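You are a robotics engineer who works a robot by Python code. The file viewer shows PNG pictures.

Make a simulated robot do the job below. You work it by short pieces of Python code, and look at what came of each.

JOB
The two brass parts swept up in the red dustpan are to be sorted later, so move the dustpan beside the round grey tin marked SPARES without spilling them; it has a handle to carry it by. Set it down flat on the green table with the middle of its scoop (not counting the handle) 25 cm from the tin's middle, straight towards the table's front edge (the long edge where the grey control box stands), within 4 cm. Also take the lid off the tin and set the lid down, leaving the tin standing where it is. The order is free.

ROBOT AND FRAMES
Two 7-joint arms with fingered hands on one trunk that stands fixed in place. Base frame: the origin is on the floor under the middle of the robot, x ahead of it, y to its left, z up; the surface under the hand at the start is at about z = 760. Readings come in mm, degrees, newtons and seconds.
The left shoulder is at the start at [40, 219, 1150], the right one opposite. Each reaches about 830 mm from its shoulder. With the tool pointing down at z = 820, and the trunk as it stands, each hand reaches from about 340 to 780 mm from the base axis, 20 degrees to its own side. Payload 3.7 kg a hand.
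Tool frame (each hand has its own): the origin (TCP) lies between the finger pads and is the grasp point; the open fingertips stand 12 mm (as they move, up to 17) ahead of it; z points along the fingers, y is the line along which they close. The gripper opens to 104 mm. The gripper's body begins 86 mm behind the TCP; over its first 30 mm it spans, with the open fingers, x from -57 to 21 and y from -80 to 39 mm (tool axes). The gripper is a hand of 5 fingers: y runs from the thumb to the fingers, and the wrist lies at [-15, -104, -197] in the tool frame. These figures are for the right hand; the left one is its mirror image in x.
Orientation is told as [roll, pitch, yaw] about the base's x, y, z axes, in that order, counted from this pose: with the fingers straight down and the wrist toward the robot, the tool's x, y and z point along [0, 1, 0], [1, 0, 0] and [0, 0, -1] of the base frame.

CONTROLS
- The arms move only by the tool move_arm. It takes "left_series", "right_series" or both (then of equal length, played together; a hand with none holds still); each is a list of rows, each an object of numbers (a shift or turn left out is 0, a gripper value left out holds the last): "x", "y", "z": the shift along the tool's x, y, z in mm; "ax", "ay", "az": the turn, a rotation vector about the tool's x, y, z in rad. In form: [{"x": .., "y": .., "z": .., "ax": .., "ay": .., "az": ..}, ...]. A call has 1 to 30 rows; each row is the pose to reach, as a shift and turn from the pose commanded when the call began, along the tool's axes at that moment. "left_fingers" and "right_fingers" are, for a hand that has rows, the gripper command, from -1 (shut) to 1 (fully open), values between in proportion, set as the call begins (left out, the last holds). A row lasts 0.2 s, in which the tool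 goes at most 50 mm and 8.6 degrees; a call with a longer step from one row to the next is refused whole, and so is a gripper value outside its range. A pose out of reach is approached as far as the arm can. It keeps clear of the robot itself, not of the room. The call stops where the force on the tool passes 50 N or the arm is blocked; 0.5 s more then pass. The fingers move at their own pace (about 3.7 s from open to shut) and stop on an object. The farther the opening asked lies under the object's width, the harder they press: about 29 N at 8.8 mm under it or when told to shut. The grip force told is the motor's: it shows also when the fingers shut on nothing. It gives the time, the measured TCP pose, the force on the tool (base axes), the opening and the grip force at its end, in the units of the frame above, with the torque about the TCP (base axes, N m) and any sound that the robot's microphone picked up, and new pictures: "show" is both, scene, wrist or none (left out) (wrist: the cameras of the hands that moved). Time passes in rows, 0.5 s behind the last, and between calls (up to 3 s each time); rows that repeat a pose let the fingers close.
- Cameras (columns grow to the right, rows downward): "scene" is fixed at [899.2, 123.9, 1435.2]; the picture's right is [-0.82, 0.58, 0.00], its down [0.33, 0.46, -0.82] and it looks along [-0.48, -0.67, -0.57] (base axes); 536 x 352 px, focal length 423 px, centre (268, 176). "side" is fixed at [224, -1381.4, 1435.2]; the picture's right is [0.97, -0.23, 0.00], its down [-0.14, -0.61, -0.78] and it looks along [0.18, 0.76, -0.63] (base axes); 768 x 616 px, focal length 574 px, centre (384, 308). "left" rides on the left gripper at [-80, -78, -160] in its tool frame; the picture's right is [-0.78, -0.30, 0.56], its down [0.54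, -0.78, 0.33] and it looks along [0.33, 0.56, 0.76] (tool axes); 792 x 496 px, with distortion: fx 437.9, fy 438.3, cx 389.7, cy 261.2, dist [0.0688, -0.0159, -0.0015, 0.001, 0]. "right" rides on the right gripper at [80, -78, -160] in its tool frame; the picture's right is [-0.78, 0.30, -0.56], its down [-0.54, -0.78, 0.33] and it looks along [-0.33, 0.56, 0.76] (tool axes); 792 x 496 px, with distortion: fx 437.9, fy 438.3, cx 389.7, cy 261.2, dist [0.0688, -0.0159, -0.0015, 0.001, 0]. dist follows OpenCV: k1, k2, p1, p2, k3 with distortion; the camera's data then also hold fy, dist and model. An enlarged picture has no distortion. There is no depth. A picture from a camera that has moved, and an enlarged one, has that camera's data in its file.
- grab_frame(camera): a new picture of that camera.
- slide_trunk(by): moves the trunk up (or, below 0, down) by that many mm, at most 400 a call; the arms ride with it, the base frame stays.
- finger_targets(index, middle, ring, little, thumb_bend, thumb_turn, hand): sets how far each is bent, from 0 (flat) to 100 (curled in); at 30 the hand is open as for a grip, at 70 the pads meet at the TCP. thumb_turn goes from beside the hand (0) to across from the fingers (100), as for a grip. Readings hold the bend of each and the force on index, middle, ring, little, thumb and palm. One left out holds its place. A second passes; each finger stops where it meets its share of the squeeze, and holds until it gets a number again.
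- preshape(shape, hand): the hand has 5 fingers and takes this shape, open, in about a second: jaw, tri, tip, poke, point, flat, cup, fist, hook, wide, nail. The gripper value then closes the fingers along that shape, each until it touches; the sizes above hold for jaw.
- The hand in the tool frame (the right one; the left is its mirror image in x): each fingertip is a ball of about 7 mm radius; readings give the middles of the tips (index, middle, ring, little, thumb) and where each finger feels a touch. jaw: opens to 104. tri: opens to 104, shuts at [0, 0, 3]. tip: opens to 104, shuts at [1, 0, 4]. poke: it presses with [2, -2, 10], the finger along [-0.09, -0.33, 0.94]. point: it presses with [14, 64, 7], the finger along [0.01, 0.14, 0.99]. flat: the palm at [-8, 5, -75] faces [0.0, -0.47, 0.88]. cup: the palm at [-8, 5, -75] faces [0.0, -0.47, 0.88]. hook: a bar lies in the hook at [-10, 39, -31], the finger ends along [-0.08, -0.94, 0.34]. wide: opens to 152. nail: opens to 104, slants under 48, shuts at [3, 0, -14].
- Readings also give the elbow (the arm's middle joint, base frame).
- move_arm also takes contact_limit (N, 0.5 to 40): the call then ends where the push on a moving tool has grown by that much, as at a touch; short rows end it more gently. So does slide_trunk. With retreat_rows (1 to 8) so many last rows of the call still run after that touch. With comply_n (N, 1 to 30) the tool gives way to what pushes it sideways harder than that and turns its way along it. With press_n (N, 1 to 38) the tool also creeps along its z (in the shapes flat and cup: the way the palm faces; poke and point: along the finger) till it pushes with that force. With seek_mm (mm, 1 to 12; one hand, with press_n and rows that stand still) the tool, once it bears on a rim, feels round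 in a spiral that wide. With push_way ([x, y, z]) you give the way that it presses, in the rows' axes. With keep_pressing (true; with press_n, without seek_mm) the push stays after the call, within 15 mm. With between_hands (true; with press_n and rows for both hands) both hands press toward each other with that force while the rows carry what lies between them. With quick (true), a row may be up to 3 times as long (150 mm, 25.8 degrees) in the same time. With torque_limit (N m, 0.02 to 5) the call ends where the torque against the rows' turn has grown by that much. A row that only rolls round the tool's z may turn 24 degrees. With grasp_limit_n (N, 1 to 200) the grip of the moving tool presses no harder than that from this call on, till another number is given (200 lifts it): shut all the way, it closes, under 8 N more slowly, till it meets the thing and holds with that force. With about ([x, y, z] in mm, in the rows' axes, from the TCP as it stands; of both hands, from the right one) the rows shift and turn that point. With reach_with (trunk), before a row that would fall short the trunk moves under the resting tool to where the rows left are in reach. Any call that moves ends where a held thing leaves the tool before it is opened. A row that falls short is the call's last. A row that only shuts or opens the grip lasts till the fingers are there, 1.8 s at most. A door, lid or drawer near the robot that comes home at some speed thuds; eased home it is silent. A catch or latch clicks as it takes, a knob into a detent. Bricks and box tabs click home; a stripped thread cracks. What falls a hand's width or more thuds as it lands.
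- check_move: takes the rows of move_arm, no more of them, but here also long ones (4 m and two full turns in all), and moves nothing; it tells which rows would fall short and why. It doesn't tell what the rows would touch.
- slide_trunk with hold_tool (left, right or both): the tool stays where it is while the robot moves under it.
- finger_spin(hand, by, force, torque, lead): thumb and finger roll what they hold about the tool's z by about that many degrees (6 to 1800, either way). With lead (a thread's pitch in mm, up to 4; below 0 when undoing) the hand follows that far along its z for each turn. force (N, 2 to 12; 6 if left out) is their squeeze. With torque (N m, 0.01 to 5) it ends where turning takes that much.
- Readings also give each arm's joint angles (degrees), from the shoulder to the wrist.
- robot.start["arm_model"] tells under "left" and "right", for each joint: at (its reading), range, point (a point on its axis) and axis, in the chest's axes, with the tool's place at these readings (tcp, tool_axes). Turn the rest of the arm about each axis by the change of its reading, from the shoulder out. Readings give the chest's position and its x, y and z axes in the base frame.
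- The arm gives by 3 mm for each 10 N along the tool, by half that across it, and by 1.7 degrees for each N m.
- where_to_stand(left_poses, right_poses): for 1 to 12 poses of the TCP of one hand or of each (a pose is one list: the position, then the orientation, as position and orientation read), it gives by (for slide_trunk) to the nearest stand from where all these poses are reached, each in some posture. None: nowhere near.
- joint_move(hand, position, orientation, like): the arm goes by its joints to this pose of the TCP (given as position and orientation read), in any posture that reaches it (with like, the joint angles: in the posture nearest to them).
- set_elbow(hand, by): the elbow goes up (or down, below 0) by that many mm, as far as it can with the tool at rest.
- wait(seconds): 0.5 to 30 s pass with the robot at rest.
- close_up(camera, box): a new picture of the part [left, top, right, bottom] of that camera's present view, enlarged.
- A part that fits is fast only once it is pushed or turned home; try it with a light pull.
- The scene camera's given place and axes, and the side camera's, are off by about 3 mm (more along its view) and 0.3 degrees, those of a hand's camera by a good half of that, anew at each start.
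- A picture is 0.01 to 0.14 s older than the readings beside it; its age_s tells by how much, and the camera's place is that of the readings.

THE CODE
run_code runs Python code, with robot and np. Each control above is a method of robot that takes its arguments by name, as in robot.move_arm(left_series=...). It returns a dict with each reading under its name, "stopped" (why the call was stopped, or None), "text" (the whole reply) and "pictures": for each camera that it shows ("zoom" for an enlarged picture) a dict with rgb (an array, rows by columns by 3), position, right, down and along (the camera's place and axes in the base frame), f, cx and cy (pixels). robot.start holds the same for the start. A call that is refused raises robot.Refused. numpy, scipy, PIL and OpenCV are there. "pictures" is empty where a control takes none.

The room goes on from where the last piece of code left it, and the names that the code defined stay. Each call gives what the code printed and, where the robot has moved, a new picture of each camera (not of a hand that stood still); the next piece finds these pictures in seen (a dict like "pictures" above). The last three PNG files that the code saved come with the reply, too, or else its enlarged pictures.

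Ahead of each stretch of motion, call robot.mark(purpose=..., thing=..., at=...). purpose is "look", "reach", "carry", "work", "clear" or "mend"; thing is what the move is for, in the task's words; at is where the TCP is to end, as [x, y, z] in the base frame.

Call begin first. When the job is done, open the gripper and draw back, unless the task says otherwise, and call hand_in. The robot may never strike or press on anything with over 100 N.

Request:
begin()

```text
The code runs in /workdir/runs/start0.
time: 0.0
left_position: [483.9, -90.2, 1051.4]
left_orientation: [0.0, 0.1, 0.2]
left_wrist_force: [-0.5, -0.5, 0.0]
left_moment: [-0.01, 0.01, 0.02]
left_grip_width: 103.6
left_grip_force: 0.0
left_shape: jaw
left_bend: [30.0, 30.0, 30.0, 30.0, 30.0, 97.0]
left_finger forces: [0.1, 0.0, 0.0, 0.0, 0.0, 0.0]
left_fingertips: [[-6.4, 57.9, 2.9], [11.5, 58.6, 3.9], [27.9, 59.8, 0.3], [43.2, 56.7, -19.7], [0.3, -59.8, 2.7]]
left_joint angles: [98.9, 3.0, -81.5, 90.6, 61.8, -96.3, 84.0]
left_elbow: [354.4, 217.7, 1203.1]
right_position: [340.3, -439.9, 1011.1]
right_orientation: [0.1, 0.1, 0.0]
right_wrist_force: [-0.8, -0.5, 0.5]
right_moment: [-0.01, -0.02, -0.02]
right_grip_width: 103.5
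right_grip_force: 0.0
right_shape: jaw
right_bend: [30.0, 30.0, 30.0, 30.0, 30.0, 97.0]
right_finger forces: [0.1, 0.1, 0.1, 0.0, 0.1, 0.0]
right_fingertips: [[5.9, 57.8, 2.6], [-11.5, 59.2, 4.0], [-27.6, 59.2, 0.3], [-43.3, 56.9, -19.1], [0.4, -59.4, 1.9]]
right_joint angles: [39.0, 121.7, -44.5, 126.7, 97.1, -39.6, 19.6]
right_elbow: [-47.5, -497.7, 1281.0]
trunk travel left (down, up): [-387.0, 84.0]
chest position: [1.0, -2.4, 1149.9]
chest axes: [[1.0, 0.0, -0.0011], [0.0, 1.0, 0.0023], [0.0011, -0.0023, 1.0]]
at 0 s; pictures: scene, right, left, side
```

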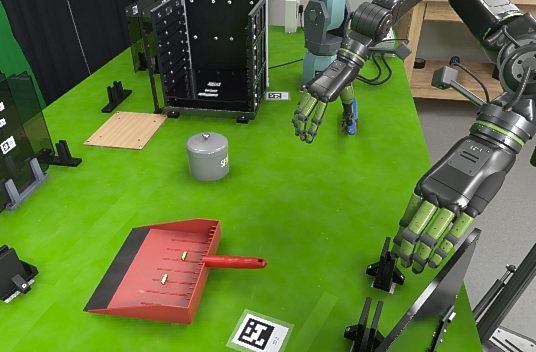

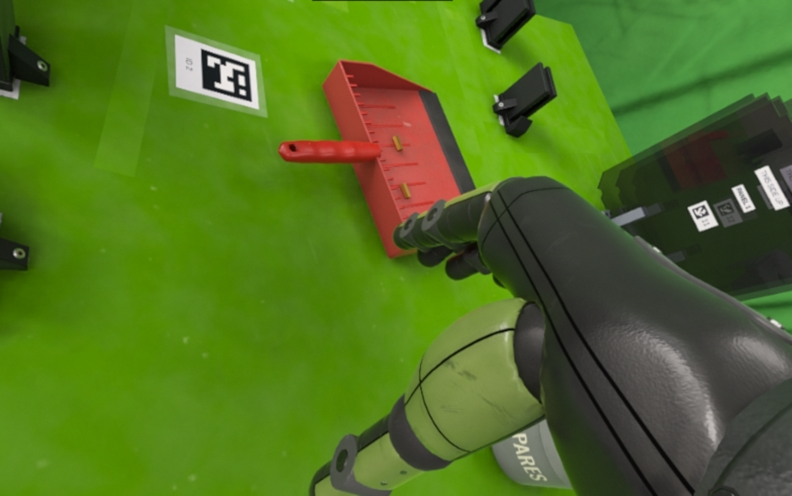

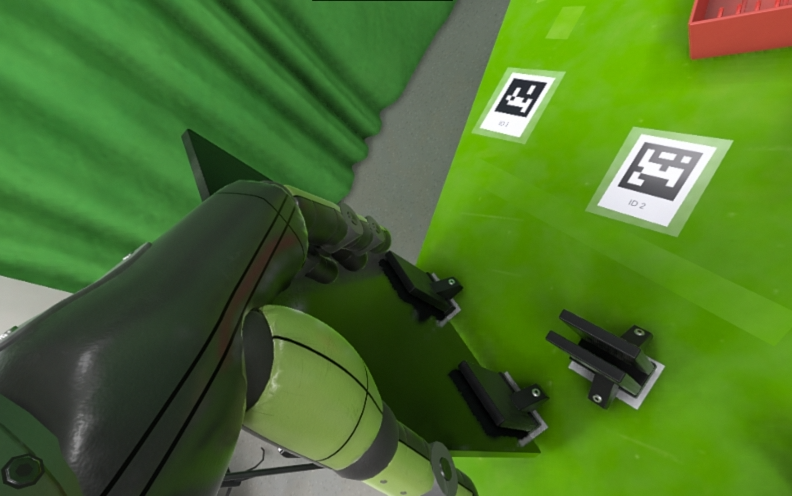

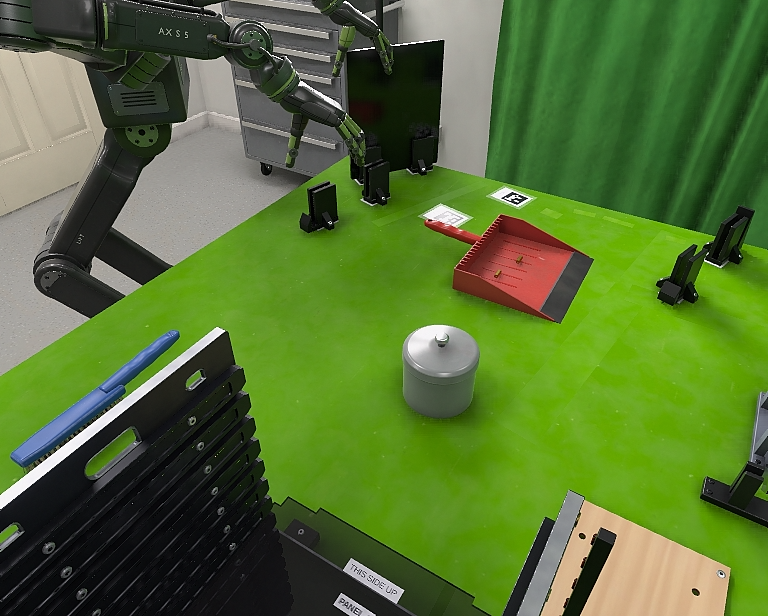

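```python
import numpy as np, cv2
from PIL import Image
S=robot.start
print(S.keys())
for k,p in S['pictures'].items():
    print(k,{a:(b if a!='rgb' else b.shape) for a,b in p.items()})
print(S['arm_model'])
def save(p,name,sc=1):
    im=Image.fromarray(p['rgb'].astype(np.uint8))
    if sc!=1: im=im.resize((int(im.width*sc),int(im.height*sc)),Image.LANCZOS)
    im.save(name)
save(S['pictures']['scene'],'scene.png',2.5)
save(S['pictures']['side'],'side.png',2)
```

```text
dict_keys(['stopped', 'text', 'time', 'left_position', 'left_orientation', 'left_wrist_force', 'left_moment', 'left_grip_width', 'left_grip_force', 'left_shape', 'left_bend', 'left_finger forces', 'left_fingertips', 'left_joint angles', 'left_elbow', 'right_position', 'right_orientation', 'right_wrist_force', 'right_moment', 'right_grip_width', 'right_grip_force', 'right_shape', 'right_bend', 'right_finger forces', 'right_fingertips', 'right_joint angles', 'right_elbow', 'trunk travel left (down, up)', 'chest position', 'chest axes', 'pictures', 'arm_model'])
scene {'position': array([ 899.2,  123.9, 1435.2]), 'right': array([-0.8152,  0.5792,  0.    ]), 'down': array([ 0.3276,  0.461 , -0.8247]), 'along': array([-0.4777, -0.6723, -0.5656]), 'f': 423.4, 'cx': 268.0, 'cy': 176.0, 'age_s': 0.024, 'rgb': (352, 536, 3)}
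right {'position': array([ 264.5, -360.4, 1171.8]), 'right': array([ 0.2964, -0.7763,  0.5565]), 'down': array([-0.7763, -0.5352, -0.3331]), 'along': array([ 0.5564, -0.3332, -0.7612]), 'f': 437.9, 'cx': 389.7, 'cy': 261.2, 'fy': 438.3, 'dist': array([ 0.0688, -0.0159, -0.0015,  0.001 ,  0.    ]), 'model': 'radial', 'age_s': 0.042, 'rgb': (496, 792, 3)}
left {'position': array([ 405.7, -171.6, 1211.7]), 'right': array([-0.2951, -0.776 , -0.5575]), 'down': array([-0.7784,  0.5336, -0.3307]), 'along': array([ 0.554 ,  0.3364, -0.7614]), 'f': 437.9, 'cx': 389.7, 'cy': 261.2, 'fy': 438.3, 'dist': array([ 0.0688, -0.0159, -0.0015,  0.001 ,  0.    ]), 'model': 'radial', 'age_s': 0.031, 'rgb': (496, 792, 3)}
side {'position': array([  224. , -1381.4,  1435.2]), 'right': array([ 0.9729, -0.2312,  0.    ]), 'down': array([-0.1447, -0.609 , -0.7799]), 'along': array([ 0.1803,  0.7588, -0.6259]), 'f': 573.7, 'cx': 384.0, 'cy': 308.0, 'age_s': 0.03, 'rgb': (616, 768, 3)}
{'left': {'at': [98.87, 2.99, -81.51, 90.63, 61.83, -96.33, 84.04], 'range': [[-66.0, 170.0], [-23.0, 147.0], [-147.0, 147.0], [2.0, 144.0], [-164.0, 164.0], [-115.0, 115.0], [-172.0, 172.0]], 'point': [[38.8, 153.3, 0.3], [38.8, 221.8, 0.1], [132.7, 226.8, 14.9], [352.3, 218.7, 52.4], [373.6, 127.0, 70.0], [377.0, -69.7, 100.7], [410.2, -69.9, 56.8]], 'axis': [[0.0, -1.0, 0.0023], [-0.1552, 0.0023, 0.9879], [-0.9865, -0.0524, -0.1549], [0.1611, -0.1496, -0.9755], [-0.0171, 0.9879, -0.1543], [-0.7938, -0.1073, -0.5986], [-0.6023, 0.0027, 0.7983]], 'slides': [False, False, False, False, False, False, False], 'tcp': [481.6, -85.4, -96.4], 'tool_axes': [[-0.0012, 1.0, -0.0043], [1.0, 0.0012, 0.0006], [0.0006, -0.0043, -1.0]]}, 'right': {'at': [39.04, 121.65, -44.47, 126.71, 97.11, -39.57, 19.61], 'range': [[-66.0, 170.0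], [-23.0, 147.0], [-147.0, 147.0], [2.0, 144.0], [-164.0, 164.0], [-115.0, 115.0], [-172.0, 172.0]], 'point': [[38.8, -147.9, 1.0], [38.8, -216.5, 1.1], [7.3, -297.4, 40.1], [-47.6, -493.5, 130.7], [46.6, -491.5, 113.3], [234.4, -449.0, 62.7], [267.6, -449.2, 18.8]], 'axis': [[0.0, -1.0, 0.0023], [-0.7761, -0.0015, -0.6306], [-0.3309, -0.8503, 0.4092], [0.1606, 0.3766, 0.9124], [0.9433, 0.2136, -0.2542], [0.2685, -0.9411, 0.2056], [0.6027, -0.0024, -0.798]], 'slides': [False, False, False, False, False, False, False], 'tcp': [339.1, -434.7, -134.5], 'tool_axes': [[-0.0007, 1.0, -0.0036], [1.0, 0.0007, 0.0011], [0.0011, -0.0036, -1.0]]}}
at 0 s; pictures: scene.png, side.png
```

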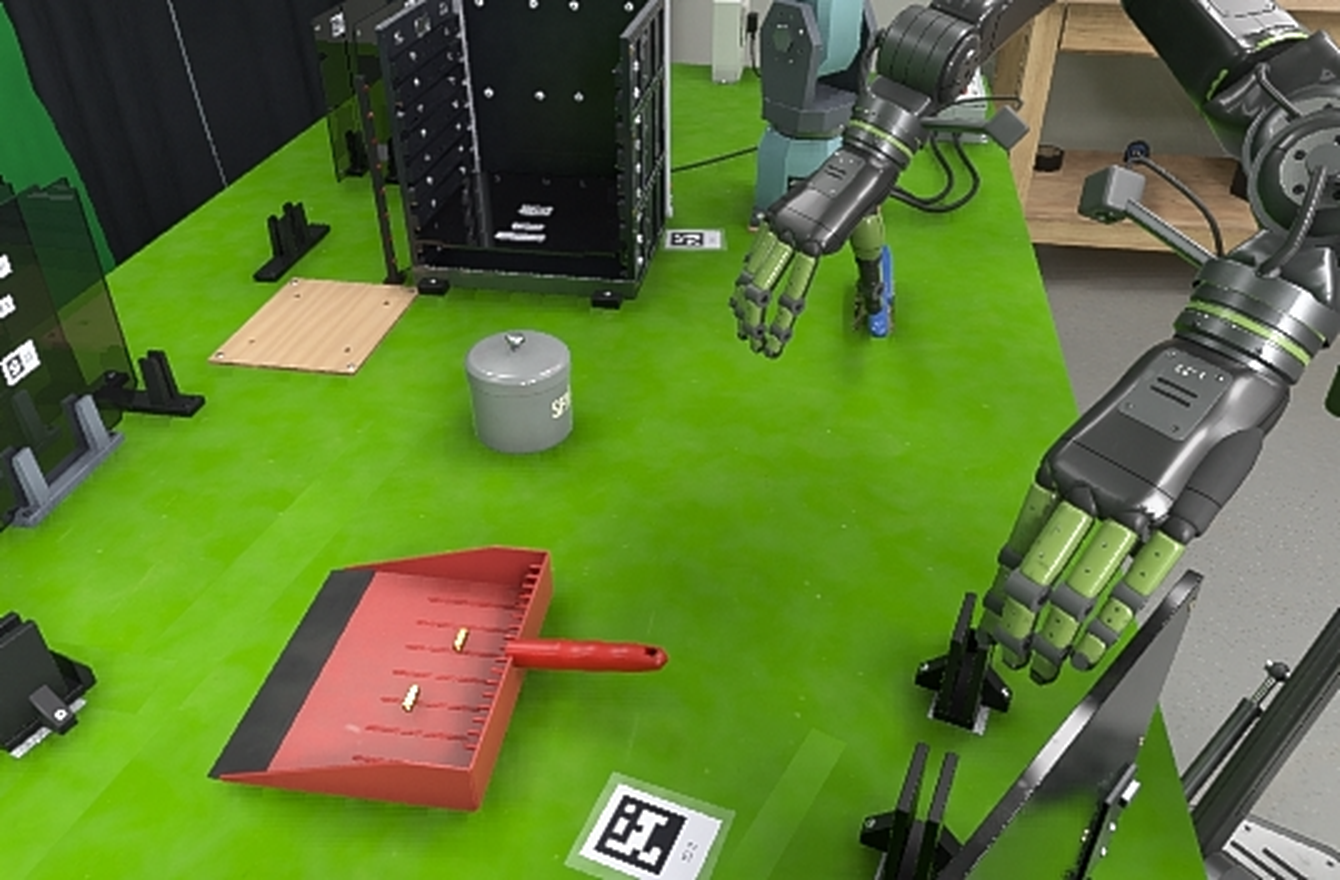

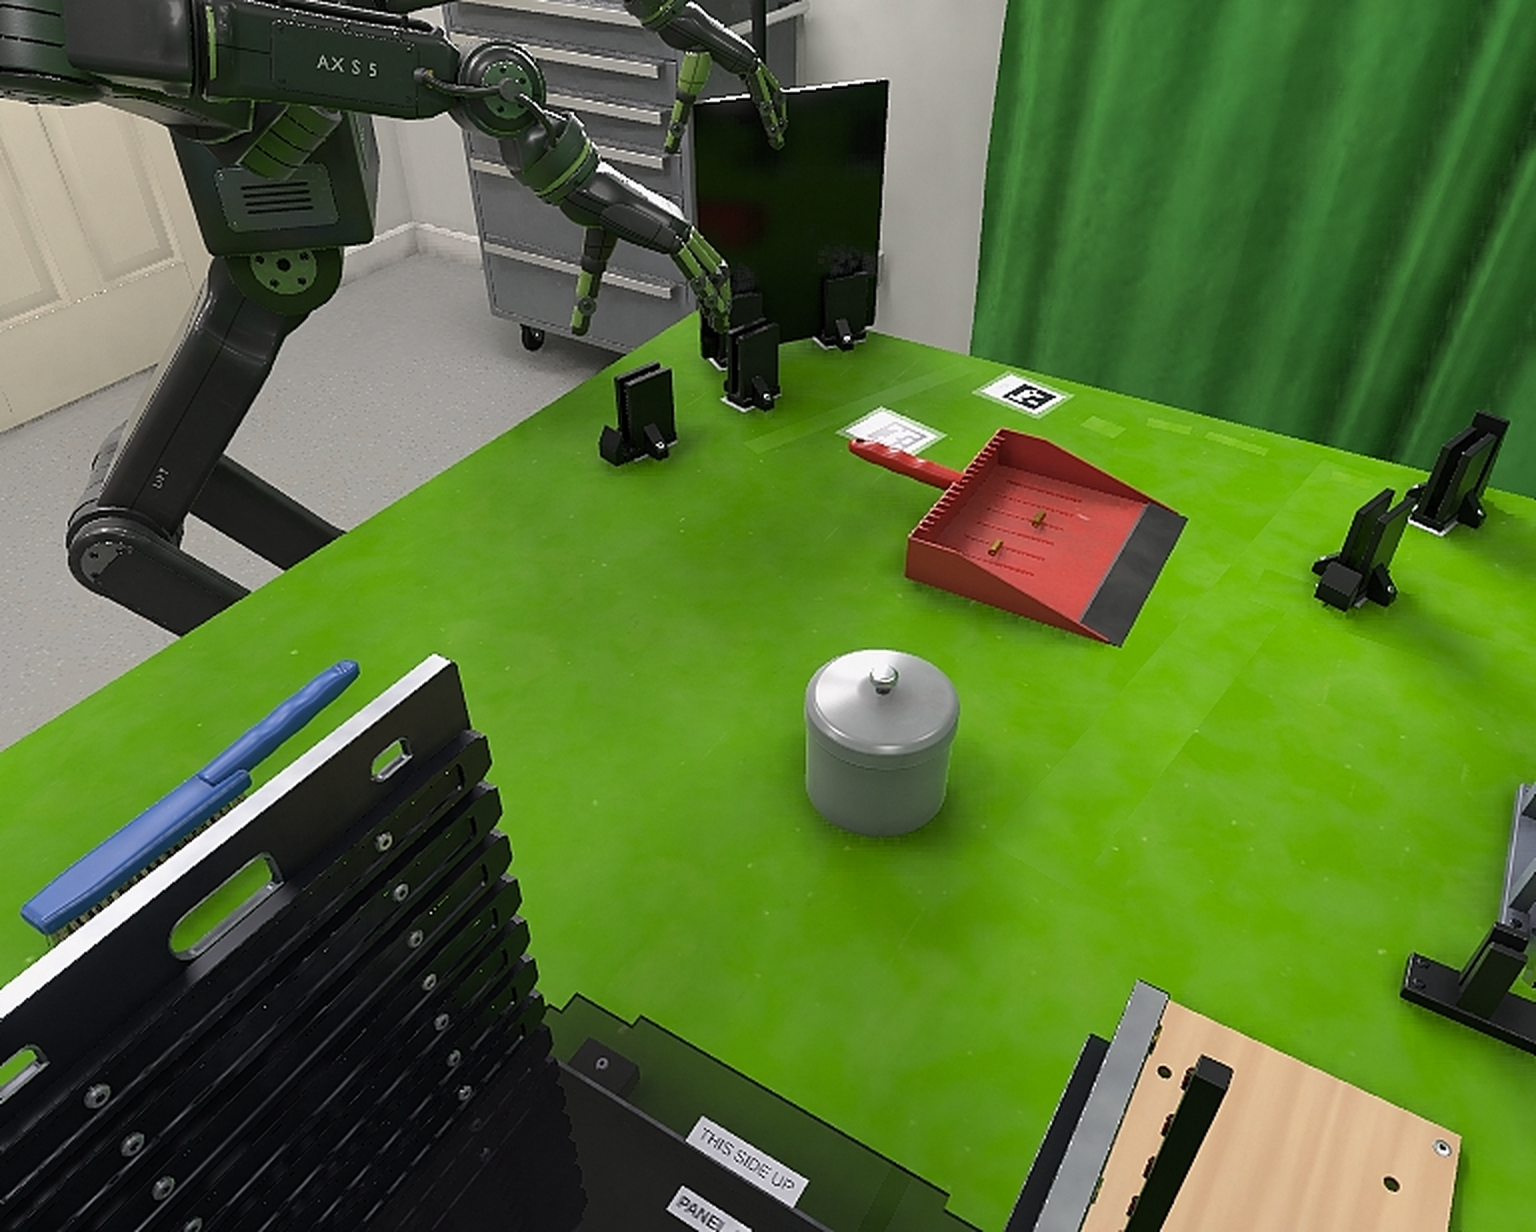

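```python
def zoom(cam,box,name=None):
    r=robot.close_up(camera=cam,box=box)
    p=r['pictures']['zoom']
    print(cam,box,{a:(b if a!='rgb' else b.shape) for a,b in p.items()})
    if name: save(p,name)
    return p
z_box=zoom('scene',[320,0,440,90],'a.png')
z_tin_sc=zoom('scene',[165,120,255,190],'b.png')
z_tin_sd=zoom('side',[380,310,508,425],'c.png')
```

```text
scene [320, 0, 440, 90] {'position': array([ 899.2,  123.9, 1435.2]), 'right': array([-0.8152,  0.5792,  0.    ]), 'down': array([ 0.3276,  0.461 , -0.8247]), 'along': array([-0.4777, -0.6723, -0.5656]), 'f': 1656.1, 'cx': -170.0, 'cy': 688.4, 'age_s': 0.024, 'rgb': (352, 536, 3)}
scene [165, 120, 255, 190] {'position': array([ 899.2,  123.9, 1435.2]), 'right': array([-0.8152,  0.5792,  0.    ]), 'down': array([ 0.3276,  0.461 , -0.8247]), 'along': array([-0.4777, -0.6723, -0.5656]), 'f': 2129.2, 'cx': 559.7, 'cy': 281.6, 'age_s': 0.024, 'rgb': (352, 536, 3)}
side [380, 310, 508, 425] {'position': array([  224. , -1381.4,  1435.2]), 'right': array([ 0.9729, -0.2312,  0.    ]), 'down': array([-0.1447, -0.609 , -0.7799]), 'along': array([ 0.1803,  0.7588, -0.6259]), 'f': 3072.9, 'cx': 62.6, 'cy': -10.7, 'age_s': 0.03, 'rgb': (616, 768, 3)}
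at 0 s; pictures: a.png, b.png, c.png
```

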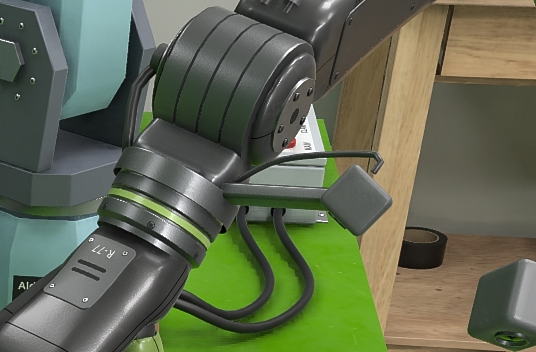

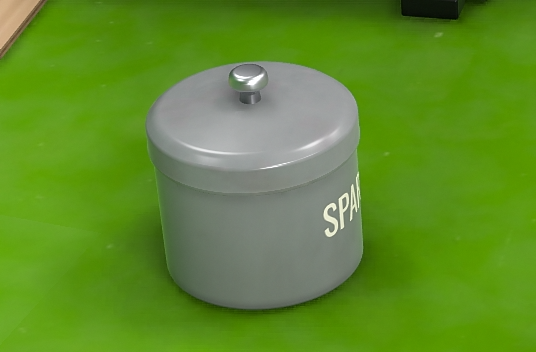

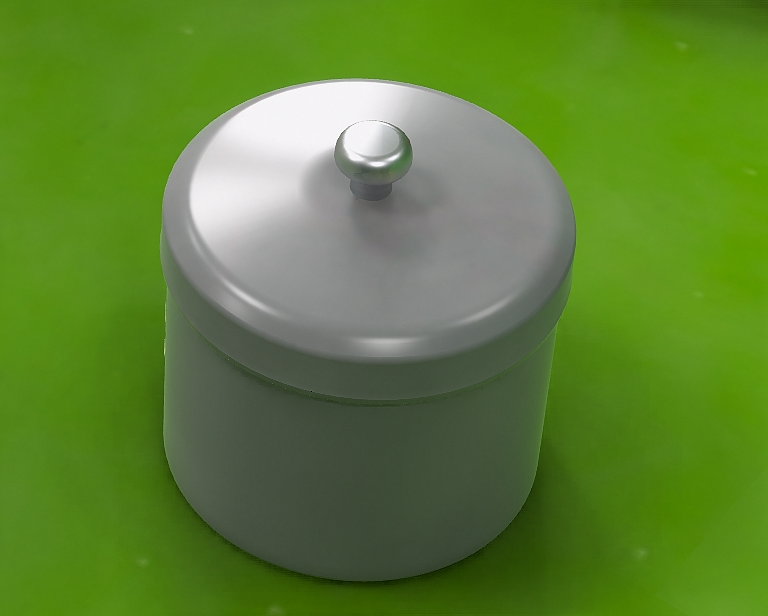

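```python
z_pan_sc=zoom('scene',[75,205,280,335],'a.png')
z_pan_sd=zoom('side',[415,195,605,335],'b.png')
z_pan_r=zoom('right',[260,40,500,270],'c.png')
```

```text
scene [75, 205, 280, 335] {'position': array([ 899.2,  123.9, 1435.2]), 'right': array([-0.8152,  0.5792,  0.    ]), 'down': array([ 0.3276,  0.461 , -0.8247]), 'along': array([-0.4777, -0.6723, -0.5656]), 'f': 1107.1, 'cx': 504.6, 'cy': -69.8, 'age_s': 0.024, 'rgb': (352, 536, 3)}
side [415, 195, 605, 335] {'position': array([  224. , -1381.4,  1435.2]), 'right': array([ 0.9729, -0.2312,  0.    ]), 'down': array([-0.1447, -0.609 , -0.7799]), 'along': array([ 0.1803,  0.7588, -0.6259]), 'f': 2318.9, 'cx': -125.3, 'cy': 481.8, 'age_s': 0.03, 'rgb': (616, 768, 3)}
right [260, 40, 500, 270] {'position': array([ 264.5, -360.4, 1171.8]), 'right': array([ 0.2964, -0.7763,  0.5565]), 'down': array([-0.7763, -0.5352, -0.3331]), 'along': array([ 0.5564, -0.3332, -0.7612]), 'f': 966.0, 'cx': 417.1, 'cy': 478.7, 'age_s': 0.042, 'rgb': (498, 792, 3)}
at 0 s; pictures: a.png, b.png, c.png
```

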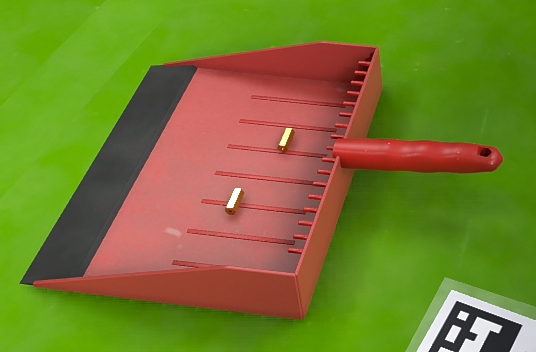

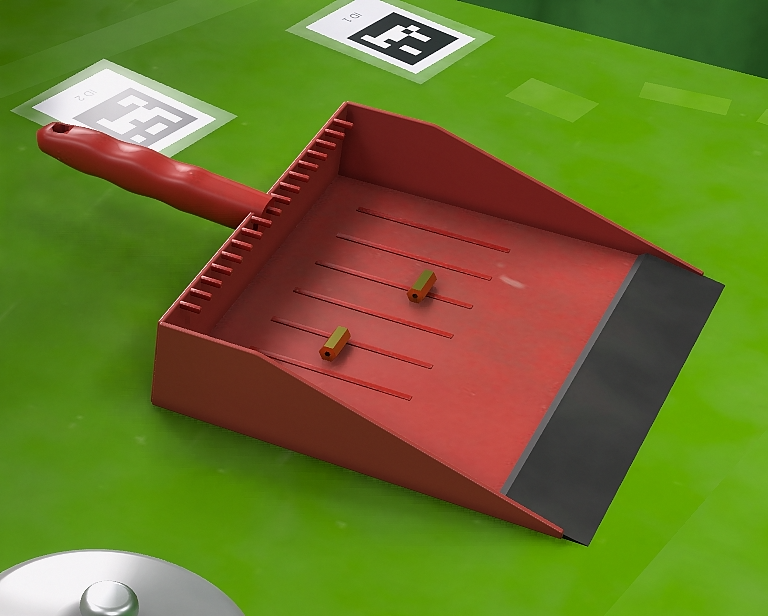

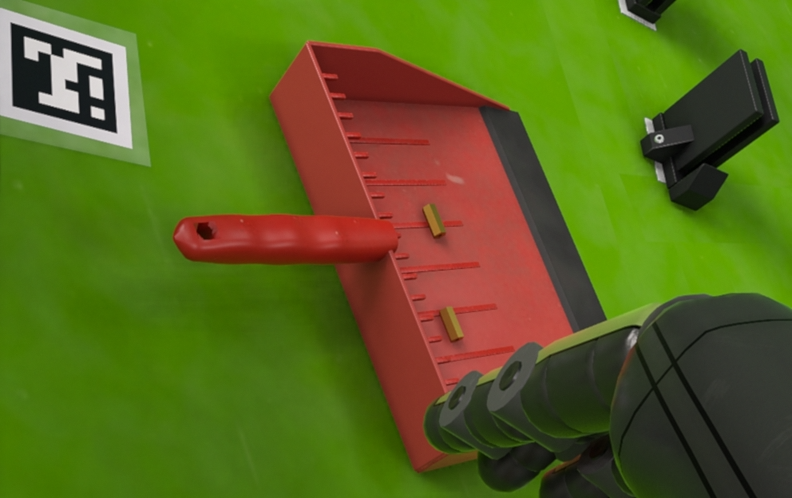

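```python
np.set_printoptions(precision=1,suppress=True)
def ray(p,uv):
    u,v=uv
    fy=p.get('fy',p['f'])
    if 'dist' in p:
        K=np.array([[p['f'],0,p['cx']],[0,fy,p['cy']],[0,0,1]])
        x,y=cv2.undistortPoints(np.array([[[u,v]]],float),K,np.array(p['dist'],float))[0,0]
    else:
        x,y=(u-p['cx'])/p['f'],(v-p['cy'])/fy
    d=np.array(p['along'])+x*np.array(p['right'])+y*np.array(p['down'])
    return np.array(p['position'],float),d/np.linalg.norm(d)
def tri(*obs):
    A=np.zeros((3,3));b=np.zeros(3);R=[]
    for p,uv in obs:
        o,d=ray(p,uv);M=np.eye(3)-np.outer(d,d);A+=M;b+=M@o;R.append((o,M))
    X=np.linalg.solve(A,b)
    return X,np.array([np.linalg.norm(M@(X-o)) for o,M in R])
def onz(p,uv,z):
    o,d=ray(p,uv);return o+d*(z-o[2])/d[2]
def proj(p,X):
    X=np.atleast_2d(np.array(X,float))-np.array(p['position'])
    c=np.stack([X@np.array(p['right']),X@np.array(p['down']),X@np.array(p['along'])],1)
    fy=p.get('fy',p['f'])
    if 'dist' in p:
        K=np.array([[p['f'],0,p['cx']],[0,fy,p['cy']],[0,0,1]])
        return cv2.projectPoints(c,np.zeros(3),np.zeros(3),K,np.array(p['dist'],float))[0][:,0]
    return np.stack([p['cx']+p['f']*c[:,0]/c[:,2],p['cy']+fy*c[:,1]/c[:,2]],1)
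a,b,c=z_pan_sc,z_pan_sd,z_pan_r
pts={
'lipL':[(a,(20,283)),(b,(725,286)),(c,(517,111))],
'lipR':[(a,(151,66)),(b,(588,545))],
'backtopL':[(a,(297,275)),(b,(347,101)),(c,(308,41))],
'backtopR':[(a,(378,46)),(b,(159,322))],
'backbotL':[(a,(303,319)),(c,(271,96))],
'backbotR':[(a,(382,88)),(b,(152,403)),(c,(418,472))],
'hole':[(a,(485,152)),(b,(61,128)),(c,(206,230))],
'hend':[(a,(503,159)),(b,(38,137)),(c,(174,238))],
'hroot':[(a,(337,152)),(b,(265,208)),(c,(394,238))],
'brass1':[(a,(234,200)),(b,(422,286)),(c,(434,220))],
'brass2':[(a,(286,139)),(b,(335,343)),(c,(452,323))],
'knob':[(z_tin_sc,(248,78)),(z_tin_sd,(373,152))],
'knobtop':[(z_tin_sc,(248,71)),(z_tin_sd,(373,139))],
'knobfoot':[(z_tin_sc,(250,98)),(z_tin_sd,(371,187))],
}
P={}
for k,o in pts.items():
    X,e=tri(*o);P[k]=X;print(k,X,e)
sc=S['pictures']['scene'];sd=S['pictures']['side']
for uv in [(0,752),(180,636),(345,533),(625,357),(695,312)]:
    print('edge sd',onz(sd,(uv[0]/2,uv[1]/2),760))
for uv in [(1005,150),(1030,240),(1080,415),(1160,710),(1203,875)]:
    print('edge sc',onz(sc,(uv[0]/2.5,uv[1]/2.5),760))
```

```text
lipL [ 885.9 -508.5  763.1] [0.3 2.  2.1]
lipR [ 719.6 -683.7  762.2] [1. 1.]
backtopL [ 730.2 -361.3  810.8] [1.1 1.4 2.2]
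backtopR [ 562.8 -537.8  810.1] [0.6 0.6]
backbotL [ 731.5 -361.3  763.8] [1.6 1.6]
backbotR [ 564.1 -537.1  763.3] [1.  1.9 2.6]
hole [ 565.4 -371.6  822. ] [0.3 1.8 1.9]
hend [ 555.5 -363.1  814.6] [0.9 2.7 3. ]
hroot [ 650.3 -452.3  808.7] [2.9 2.4 4. ]
brass1 [ 727.  -483.4  771.3] [0.3 2.1 1.9]
brass2 [ 664.5 -520.3  771.4] [0.1 2.3 2.3]
knob [ 451.5 -794.   877.4] [1.1 1.1]
knobtop [ 451.3 -793.6  881.8] [1.1 1.1]
knobfoot [ 451.5 -794.3  864.8] [0.9 0.9]
edge sd [-234.7 -590.6  760. ]
edge sd [-114.7 -466.3  760. ]
edge sd [  24.9 -328.5  760. ]
edge sd [361.7   7.1 760. ]
edge sd [476.4 124.1 760. ]
edge sc [ -741.7 -1099.2   760. ]
edge sc [-446.8 -802.8  760. ]
edge sc [ -91.4 -443.4  760. ]
edge sc [ 227.9 -125.5  760. ]
edge sc [336.7 -18.8 760. ]
at 0 s; pictures: none, as the robot has not moved
```

```python
z_h_sc=zoom('scene',[190,235,280,290])
z_h_sd=zoom('side',[405,190,533,290])
z_h_r=zoom('right',[265,110,400,195])
im=np.zeros((616+498,1304,3),np.uint8)
im[:616,:768]=z_h_sd['rgb'];im[:352,768:]=z_h_sc['rgb'];h=z_h_r['rgb'];im[616:616+h.shape[0],:792]=h
Image.fromarray(im).save('a.png')
def ortho(p,z=761,x0=-300,x1=1100,y0=-1200,y1=100,res=2):
    xs=np.arange(x0,x1,res);ys=np.arange(y1,y0,-res)
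    X,Y=np.meshgrid(xs,ys)
    uv=proj(p,np.stack([X.ravel(),Y.ravel(),np.full(X.size,z)],1)).reshape(X.shape+(2,)).astype(np.float32)
    o=cv2.remap(p['rgb'].astype(np.uint8),uv[...,0],uv[...,1],cv2.INTER_CUBIC)
    for x in range(x0,x1,100):
        cv2.line(o,(int((x-x0)/res),0),(int((x-x0)/res),8),(255,255,255));cv2.putText(o,str(x),(int((x-x0)/res),20),0,0.35,(255,255,0))
    for y in range(y0,y1,100):
        cv2.line(o,(0,int((y1-y)/res)),(8,int((y1-y)/res)),(255,255,255));cv2.putText(o,str(y),(10,int((y1-y)/res)),0,0.35,(255,255,0))
    f=lambda q:(int((q[0]-x0)/res),int((y1-q[1])/res))
    return o,f
ctr=np.mean([P[k] for k in ['lipL','lipR','backbotL','backbotR']],0)
tin=P['knob'][:2];front=np.array([-1,1])/2**.5
goal=tin+250*front;sh=np.r_[goal-ctr[:2],0];print(ctr,goal,sh)
oo=[]
for p in (sc,sd):
    o,f=ortho(p)
    q=[f(P[k]+sh) for k in ['lipL','lipR','backbotR','backbotL']]
    cv2.polylines(o,[np.array(q)],True,(255,255,255));cv2.line(o,f(P['hroot']+sh),f(P['hend']+sh),(255,255,255),3)
    cv2.circle(o,f(tin),28,(255,0,255))
    oo.append(o)
Image.fromarray(np.hstack(oo)).save('b.png')
```

```text
scene [190, 235, 280, 290] {'position': array([ 899.2,  123.9, 1435.2]), 'right': array([-0.8,  0.6,  0. ]), 'down': array([ 0.3,  0.5, -0.8]), 'along': array([-0.5, -0.7, -0.6]), 'f': 2521.7, 'cx': 464.5, 'cy': -339.2, 'age_s': 0.024, 'rgb': (352, 536, 3)}
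side [405, 190, 533, 290] {'position': array([  224. , -1381.4,  1435.2]), 'right': array([ 1. , -0.2,  0. ]), 'down': array([-0.1, -0.6, -0.8]), 'along': array([ 0.2,  0.8, -0.6]), 'f': 3442.1, 'cx': -126.0, 'cy': 716.0, 'age_s': 0.03, 'rgb': (616, 768, 3)}
right [265, 110, 400, 195] {'position': array([ 264.5, -360.4, 1171.8]), 'right': array([ 0.3, -0.8,  0.6]), 'down': array([-0.8, -0.5, -0.3]), 'along': array([ 0.6, -0.3, -0.8]), 'f': 2585.1, 'cx': 731.2, 'cy': 884.5, 'age_s': 0.042, 'rgb': (498, 792, 3)}
[ 725.3 -522.6  763.1] [ 274.7 -617.2] [-450.5  -94.6    0. ]
at 0 s; pictures: a.png, b.png
```

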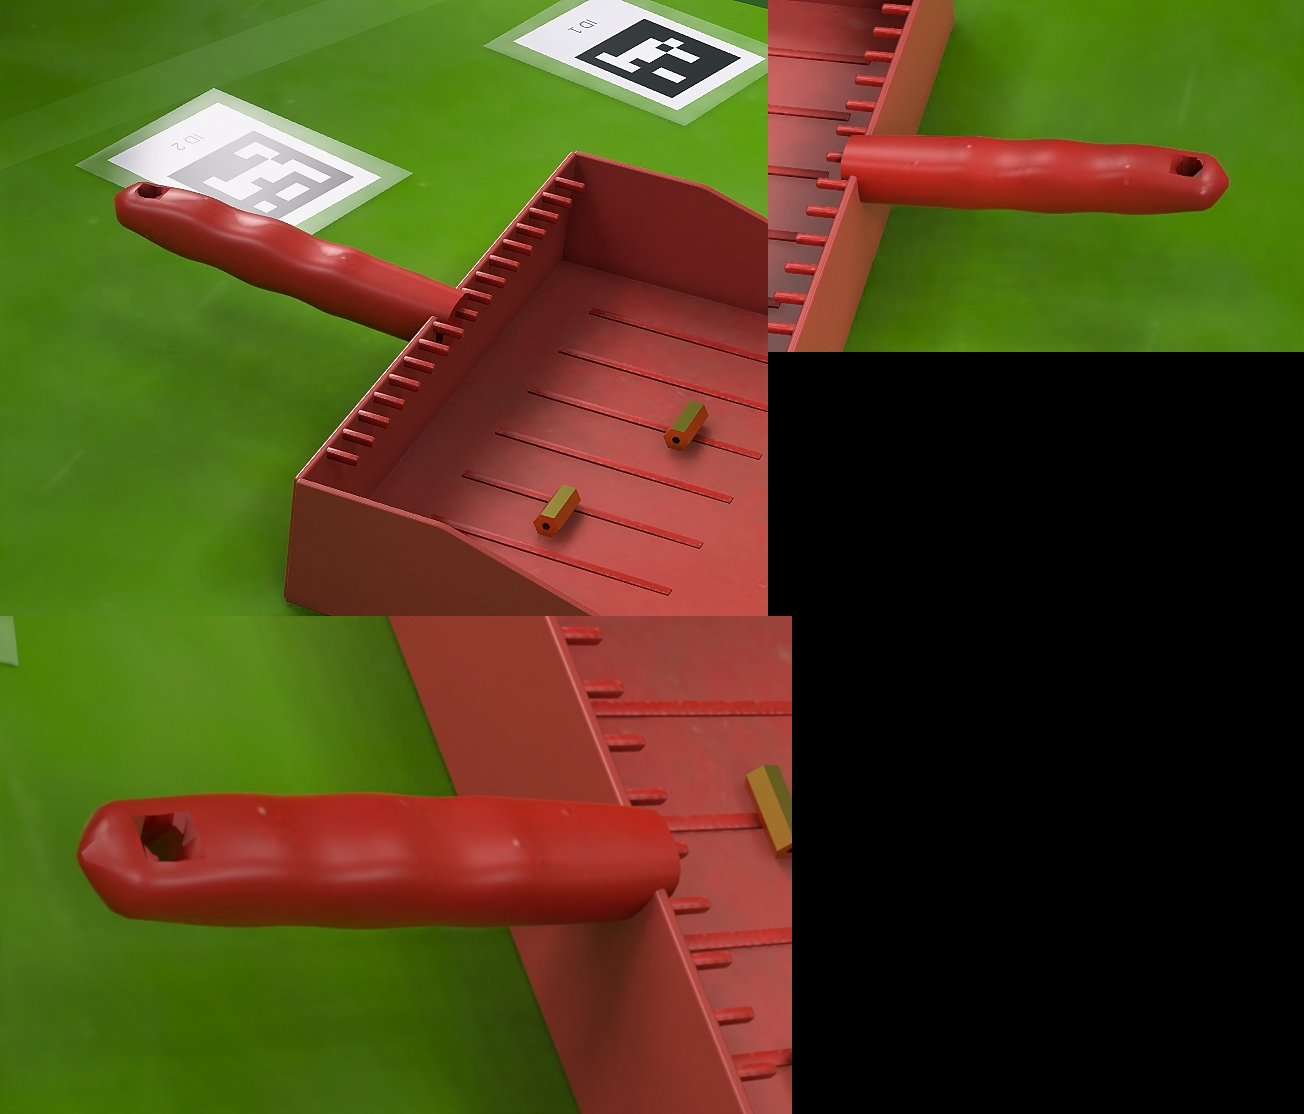

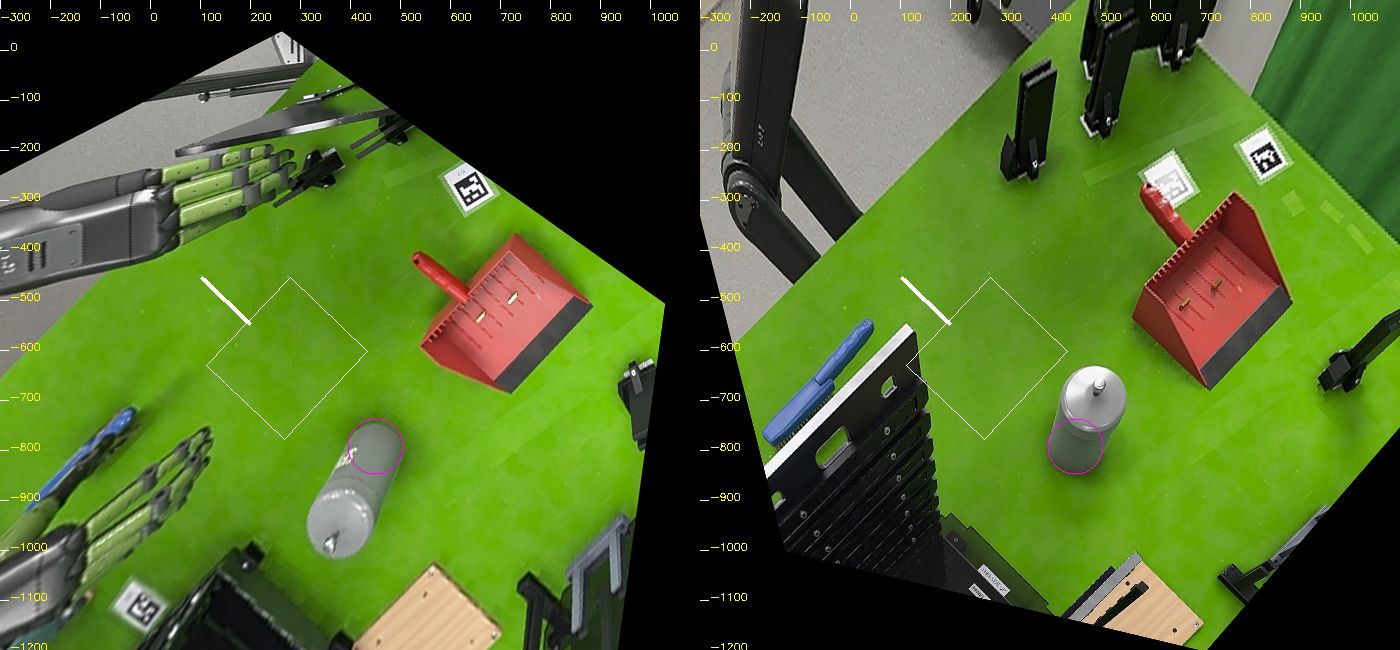

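```python
z_hand_sd=zoom('side',[240,50,400,180],'a.png')
z_hand_sc=zoom('scene',[280,50,380,150],'b.png')
z_tag_l=zoom('left',[560,0,792,250],'c.png')
```

```text
side [240, 50, 400, 180] {'position': array([  224. , -1381.4,  1435.2]), 'right': array([ 1. , -0.2,  0. ]), 'down': array([-0.1, -0.6, -0.8]), 'along': array([ 0.2,  0.8, -0.6]), 'f': 2718.4, 'cx': 687.3, 'cy': 1222.5, 'age_s': 0.03, 'rgb': (616, 768, 3)}
scene [280, 50, 380, 150] {'position': array([ 899.2,  123.9, 1435.2]), 'right': array([-0.8,  0.6,  0. ]), 'down': array([ 0.3,  0.5, -0.8]), 'along': array([-0.5, -0.7, -0.6]), 'f': 1490.5, 'cx': 49.8, 'cy': 443.5, 'age_s': 0.024, 'rgb': (352, 536, 3)}
left [560, 0, 792, 250] {'position': array([ 405.7, -171.6, 1211.7]), 'right': array([-0.3, -0.8, -0.6]), 'down': array([-0.8,  0.5, -0.3]), 'along': array([ 0.6,  0.3, -0.8]), 'f': 899.8, 'cx': -39.2, 'cy': 519.0, 'age_s': 0.031, 'rgb': (498, 792, 3)}
at 0 s; pictures: a.png, b.png, c.png
```

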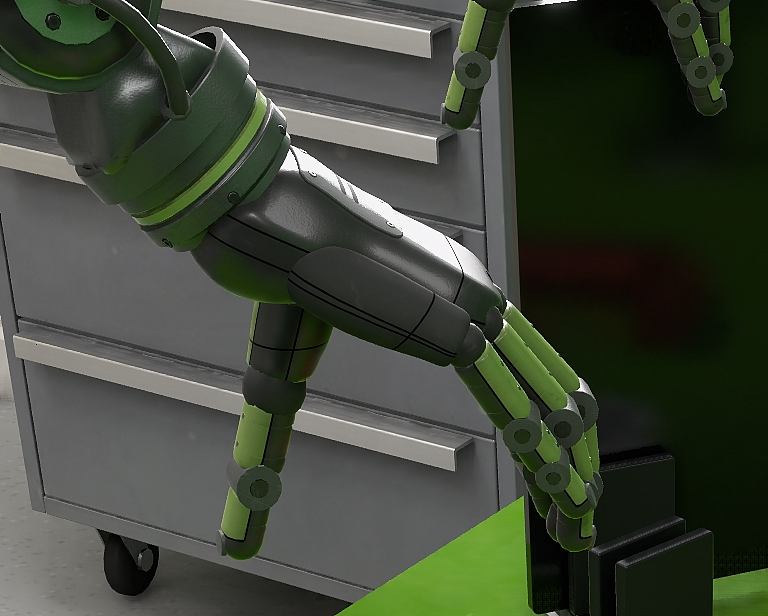

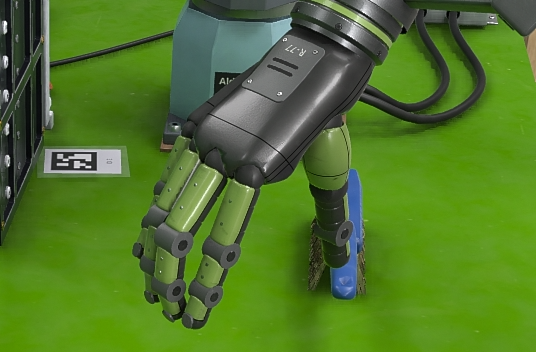

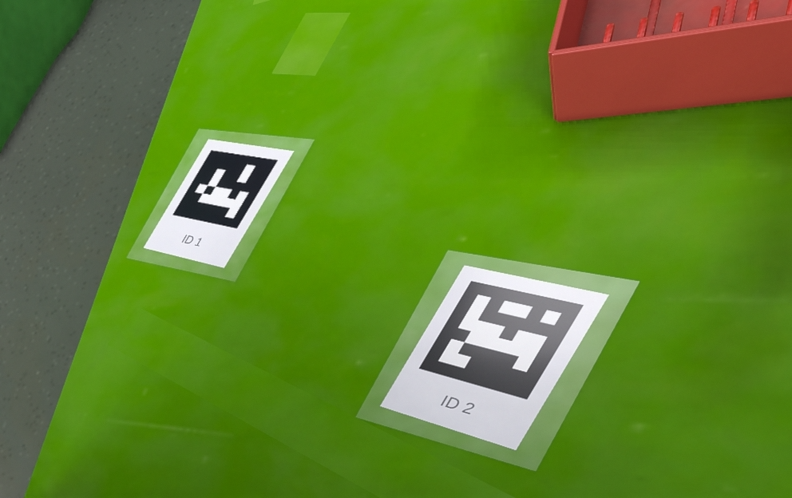

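```python
from scipy.spatial.transform import Rotation as Rot, Slerp
from scipy.optimize import least_squares
R0=np.array([[0,1,0],[1,0,0],[0,0,-1.]]).T
def Rof(o): return Rot.from_euler('xyz',o,degrees=True).as_matrix()@R0
def oof(R): return Rot.from_matrix(R@R0.T).as_euler('xyz',degrees=True)
def tipw(st,h,i): return np.array(st[h+'_position'])+Rof(st[h+'_orientation'])@np.array(st[h+'_fingertips'][i])
print(proj(z_hand_sd,tipw(S,'right',4)),proj(z_hand_sd,tipw(S,'left',4)),proj(z_hand_sc,tipw(S,'right',4)),proj(z_hand_sc,tipw(S,'right',0)))
for uv in [(448,251),(639,281),(536,470),(357,416),(199,129),(313,139),(235,281),(128,258)]: print('l',uv,onz(z_tag_l,uv,760))
for uv in [(214,88),(412,173),(76,164),(484,45),(685,125)]: print('sd',uv,onz(z_h_sd,uv,760))
for uv in [(136,34),(151,166)]: print('r',uv,onz(z_pan_r,uv,760))
for uv in [(446,277)]: print('sc',uv,onz(z_pan_sc,uv,760))
z_lh_sc=zoom('scene',[370,200,470,290],'a.png')
print([proj(z_lh_sc,tipw(S,'left',i)) for i in range(5)])
z_tin_r=zoom('right',[460,400,600,496],'b.png')
```

```text
[[242.  537.9]] [[462.8 111.6]] [[339.3 262.6]] [[198.5 322.7]]
l (448, 251) [ 698.8 -285.2  760. ]
l (639, 281) [ 627.6 -332.5  760. ]
l (536, 470) [ 573.2 -249.1  760. ]
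l (357, 416) [ 644.9 -202.5  760. ]
l (199, 129) [ 885.5 -230.8  760. ]
l (313, 139) [ 818.3 -275.2  760. ]
l (235, 281) [ 764.3 -193.7  760. ]
l (128, 258) [ 831.5 -149.6  760. ]
sd (214, 88) [ 646.8 -198.7  760. ]
sd (412, 173) [ 700.9 -282.1  760. ]
sd (76, 164) [ 575.3 -245.   760. ]
sd (484, 45) [ 766.8 -189.4  760. ]
sd (685, 125) [ 820.1 -271.3  760. ]
r (136, 34) [ 707.2 -286.   760. ]
r (151, 166) [ 635.1 -332.9  760. ]
sc (446, 277) [ 627.2 -333.8  760. ]
scene [370, 200, 470, 290] {'position': array([ 899.2,  123.9, 1435.2]), 'right': array([-0.8,  0.6,  0. ]), 'down': array([ 0.3,  0.5, -0.8]), 'along': array([-0.5, -0.7, -0.6]), 'f': 1656.1, 'cx': -326.5, 'cy': -93.9, 'age_s': 0.024, 'rgb': (352, 536, 3)}
[array([[177.9, 215.3]]), array([[220.2, 251.4]]), array([[262.5, 276.7]]), array([[324.9, 256.6]]), array([[413.5,  86.9]])]
right [460, 400, 600, 496] {'position': array([ 264.5, -360.4, 1171.8]), 'right': array([ 0.3, -0.8,  0.6]), 'down': array([-0.8, -0.5, -0.3]), 'along': array([ 0.6, -0.3, -0.8]), 'f': 2308.0, 'cx': -328.6, 'cy': -717.5, 'age_s': 0.042, 'rgb': (498, 792, 3)}
at 0 s; pictures: a.png, b.png
```

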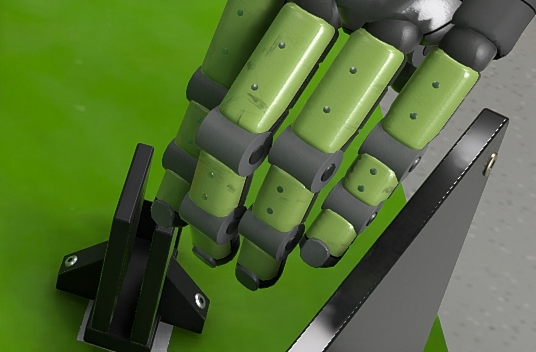

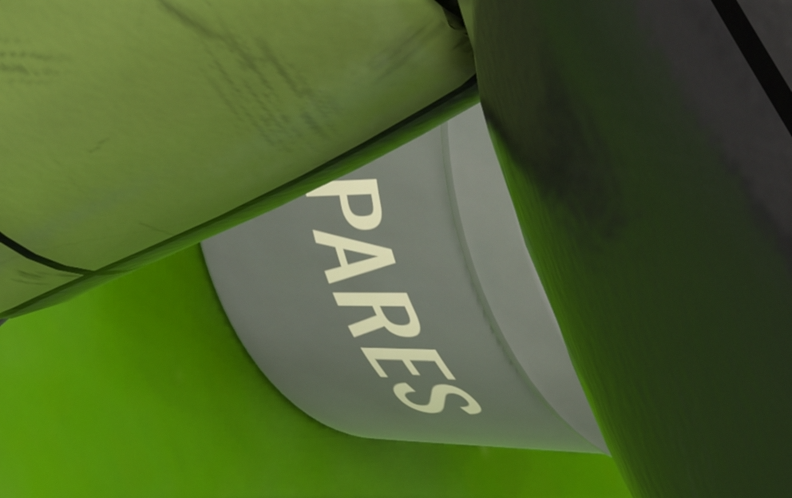

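```python
def cname(p):
    for k,q in S['pictures'].items():
        if np.allclose(q['position'],p['position'],atol=0.5): return k
def corr(p,d):
    B=np.stack([p['right'],p['down'],p['along']],1)
    B2=B@Rot.from_rotvec(np.radians(d[3:])).as_matrix()
    q=dict(p);q['position']=np.array(p['position'])+B@d[:3];q['right'],q['down'],q['along']=B2.T
    return q
F={k:list(pts[k]) for k in ['lipL','lipR','backtopL','backtopR','backbotL','backbotR','brass1','brass2','knob','knobtop']}
F['backtopL'].append((z_tag_l,(549,52)));F['backbotL'].append((z_tag_l,(555,121)))
F['tA']=[(z_tag_l,(448,251)),(z_h_sd,(412,173)),(z_pan_r,(136,34))]
F['tB']=[(z_tag_l,(639,281)),(z_pan_r,(151,166)),(z_pan_sc,(446,277))]
F['tC']=[(z_tag_l,(536,470)),(z_h_sd,(76,164))]
F['tD']=[(z_tag_l,(357,416)),(z_h_sd,(214,88))]
F['tE']=[(z_tag_l,(235,281)),(z_h_sd,(484,45))]
F['tF']=[(z_tag_l,(313,139)),(z_h_sd,(685,125))]
F['hole']=[(z_h_sc,(1187-768,166)),(z_h_sd,(151,190)),(z_h_r,(168,836-616))]
known=[(z_hand_sd,(242,540),tipw(S,'right',4)),(z_hand_sd,(459,113),tipw(S,'left',4)),(z_hand_sc,(337,256),tipw(S,'right',4)),(z_hand_sc,(196,316),tipw(S,'right',0)),(z_lh_sc,(321,247),tipw(S,'left',3)),(z_lh_sc,(258,269),tipw(S,'left',2))]
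cams=['scene','side','right','left'];keys=list(F)
x0=np.r_[np.zeros(24),760,np.concatenate([tri(*F[k])[0] for k in keys])]
def ang(p,uv,X):
    o,d=ray(p,uv);v=X-o
    return (v-d*(v@d))
def res(x):
    D={c:x[6*i:6*i+6] for i,c in enumerate(cams)};r=[]
    for c in cams:
        s=1 if c in('scene','side') else 0.55
        r+=list(D[c]/(np.array([2.5,2.5,4,.25,.25,.25])*s))
    for i,k in enumerate(keys):
        X=x[25+3*i:28+3*i]
        for p,uv in F[k]: r+=list(ang(corr(p,D[cname(p)]),uv,X)/0.7)
        if k[0]=='t': r.append((X[2]-x[24]-0.3)/0.5)
        if k in('lipL','lipR','backbotL','backbotR'): r.append((X[2]-x[24]-0.5)/0.8)
    for p,uv,X in known: r+=list(ang(corr(p,D[cname(p)]),uv,X)/1.3)
    r.append((x[24]-760)/4)
    return np.array(r)
o=least_squares(res,x0,diff_step=1e-6,x_scale='jac');x=o.x
D={c:x[6*i:6*i+6] for i,c in enumerate(cams)}
with np.printoptions(precision=2): print(o.cost,D,'table',x[24])
Q={k:x[25+3*i:28+3*i] for i,k in enumerate(keys)}
for k in Q: print(k,Q[k])
ZT=x[24]
C=lambda p,c=None: corr(p,D[c or cname(p)])
```

```text
11.440531629115084 {'scene': array([ 0.6 ,  0.98, -0.25, -0.11,  0.02,  0.18]), 'side': array([ 1.04, -1.31, -0.24, -0.06,  0.  , -0.04]), 'right': array([-2.08,  0.94, -1.86, -0.1 , -0.14,  0.02]), 'left': array([-1.02, -0.72,  1.04,  0.06, -0.1 , -0.04])} table 760.8680842549709
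lipL [ 886.6 -507.5  761.2]
lipR [ 720.8 -682.3  761.4]
backtopL [ 731.1 -359.7  808.8]
backtopR [ 564.1 -535.7  808.9]
backbotL [ 731.4 -359.9  760.8]
backbotR [ 564.3 -535.7  761.1]
brass1 [ 727.6 -482.1  769.2]
brass2 [ 664.9 -519.   769.2]
knob [ 452.6 -791.4  875.8]
knobtop [ 452.5 -790.9  880.2]
tA [ 701.1 -284.1  761.2]
tB [ 629.5 -330.7  761.2]
tC [ 575.4 -247.7  761.2]
tD [ 646.9 -201.3  761.2]
tE [ 766.4 -192.3  761.3]
tF [ 820.  -273.7  761.3]
hole [ 566.  -369.9  819.9]
at 0 s; pictures: none, as the robot has not moved
```

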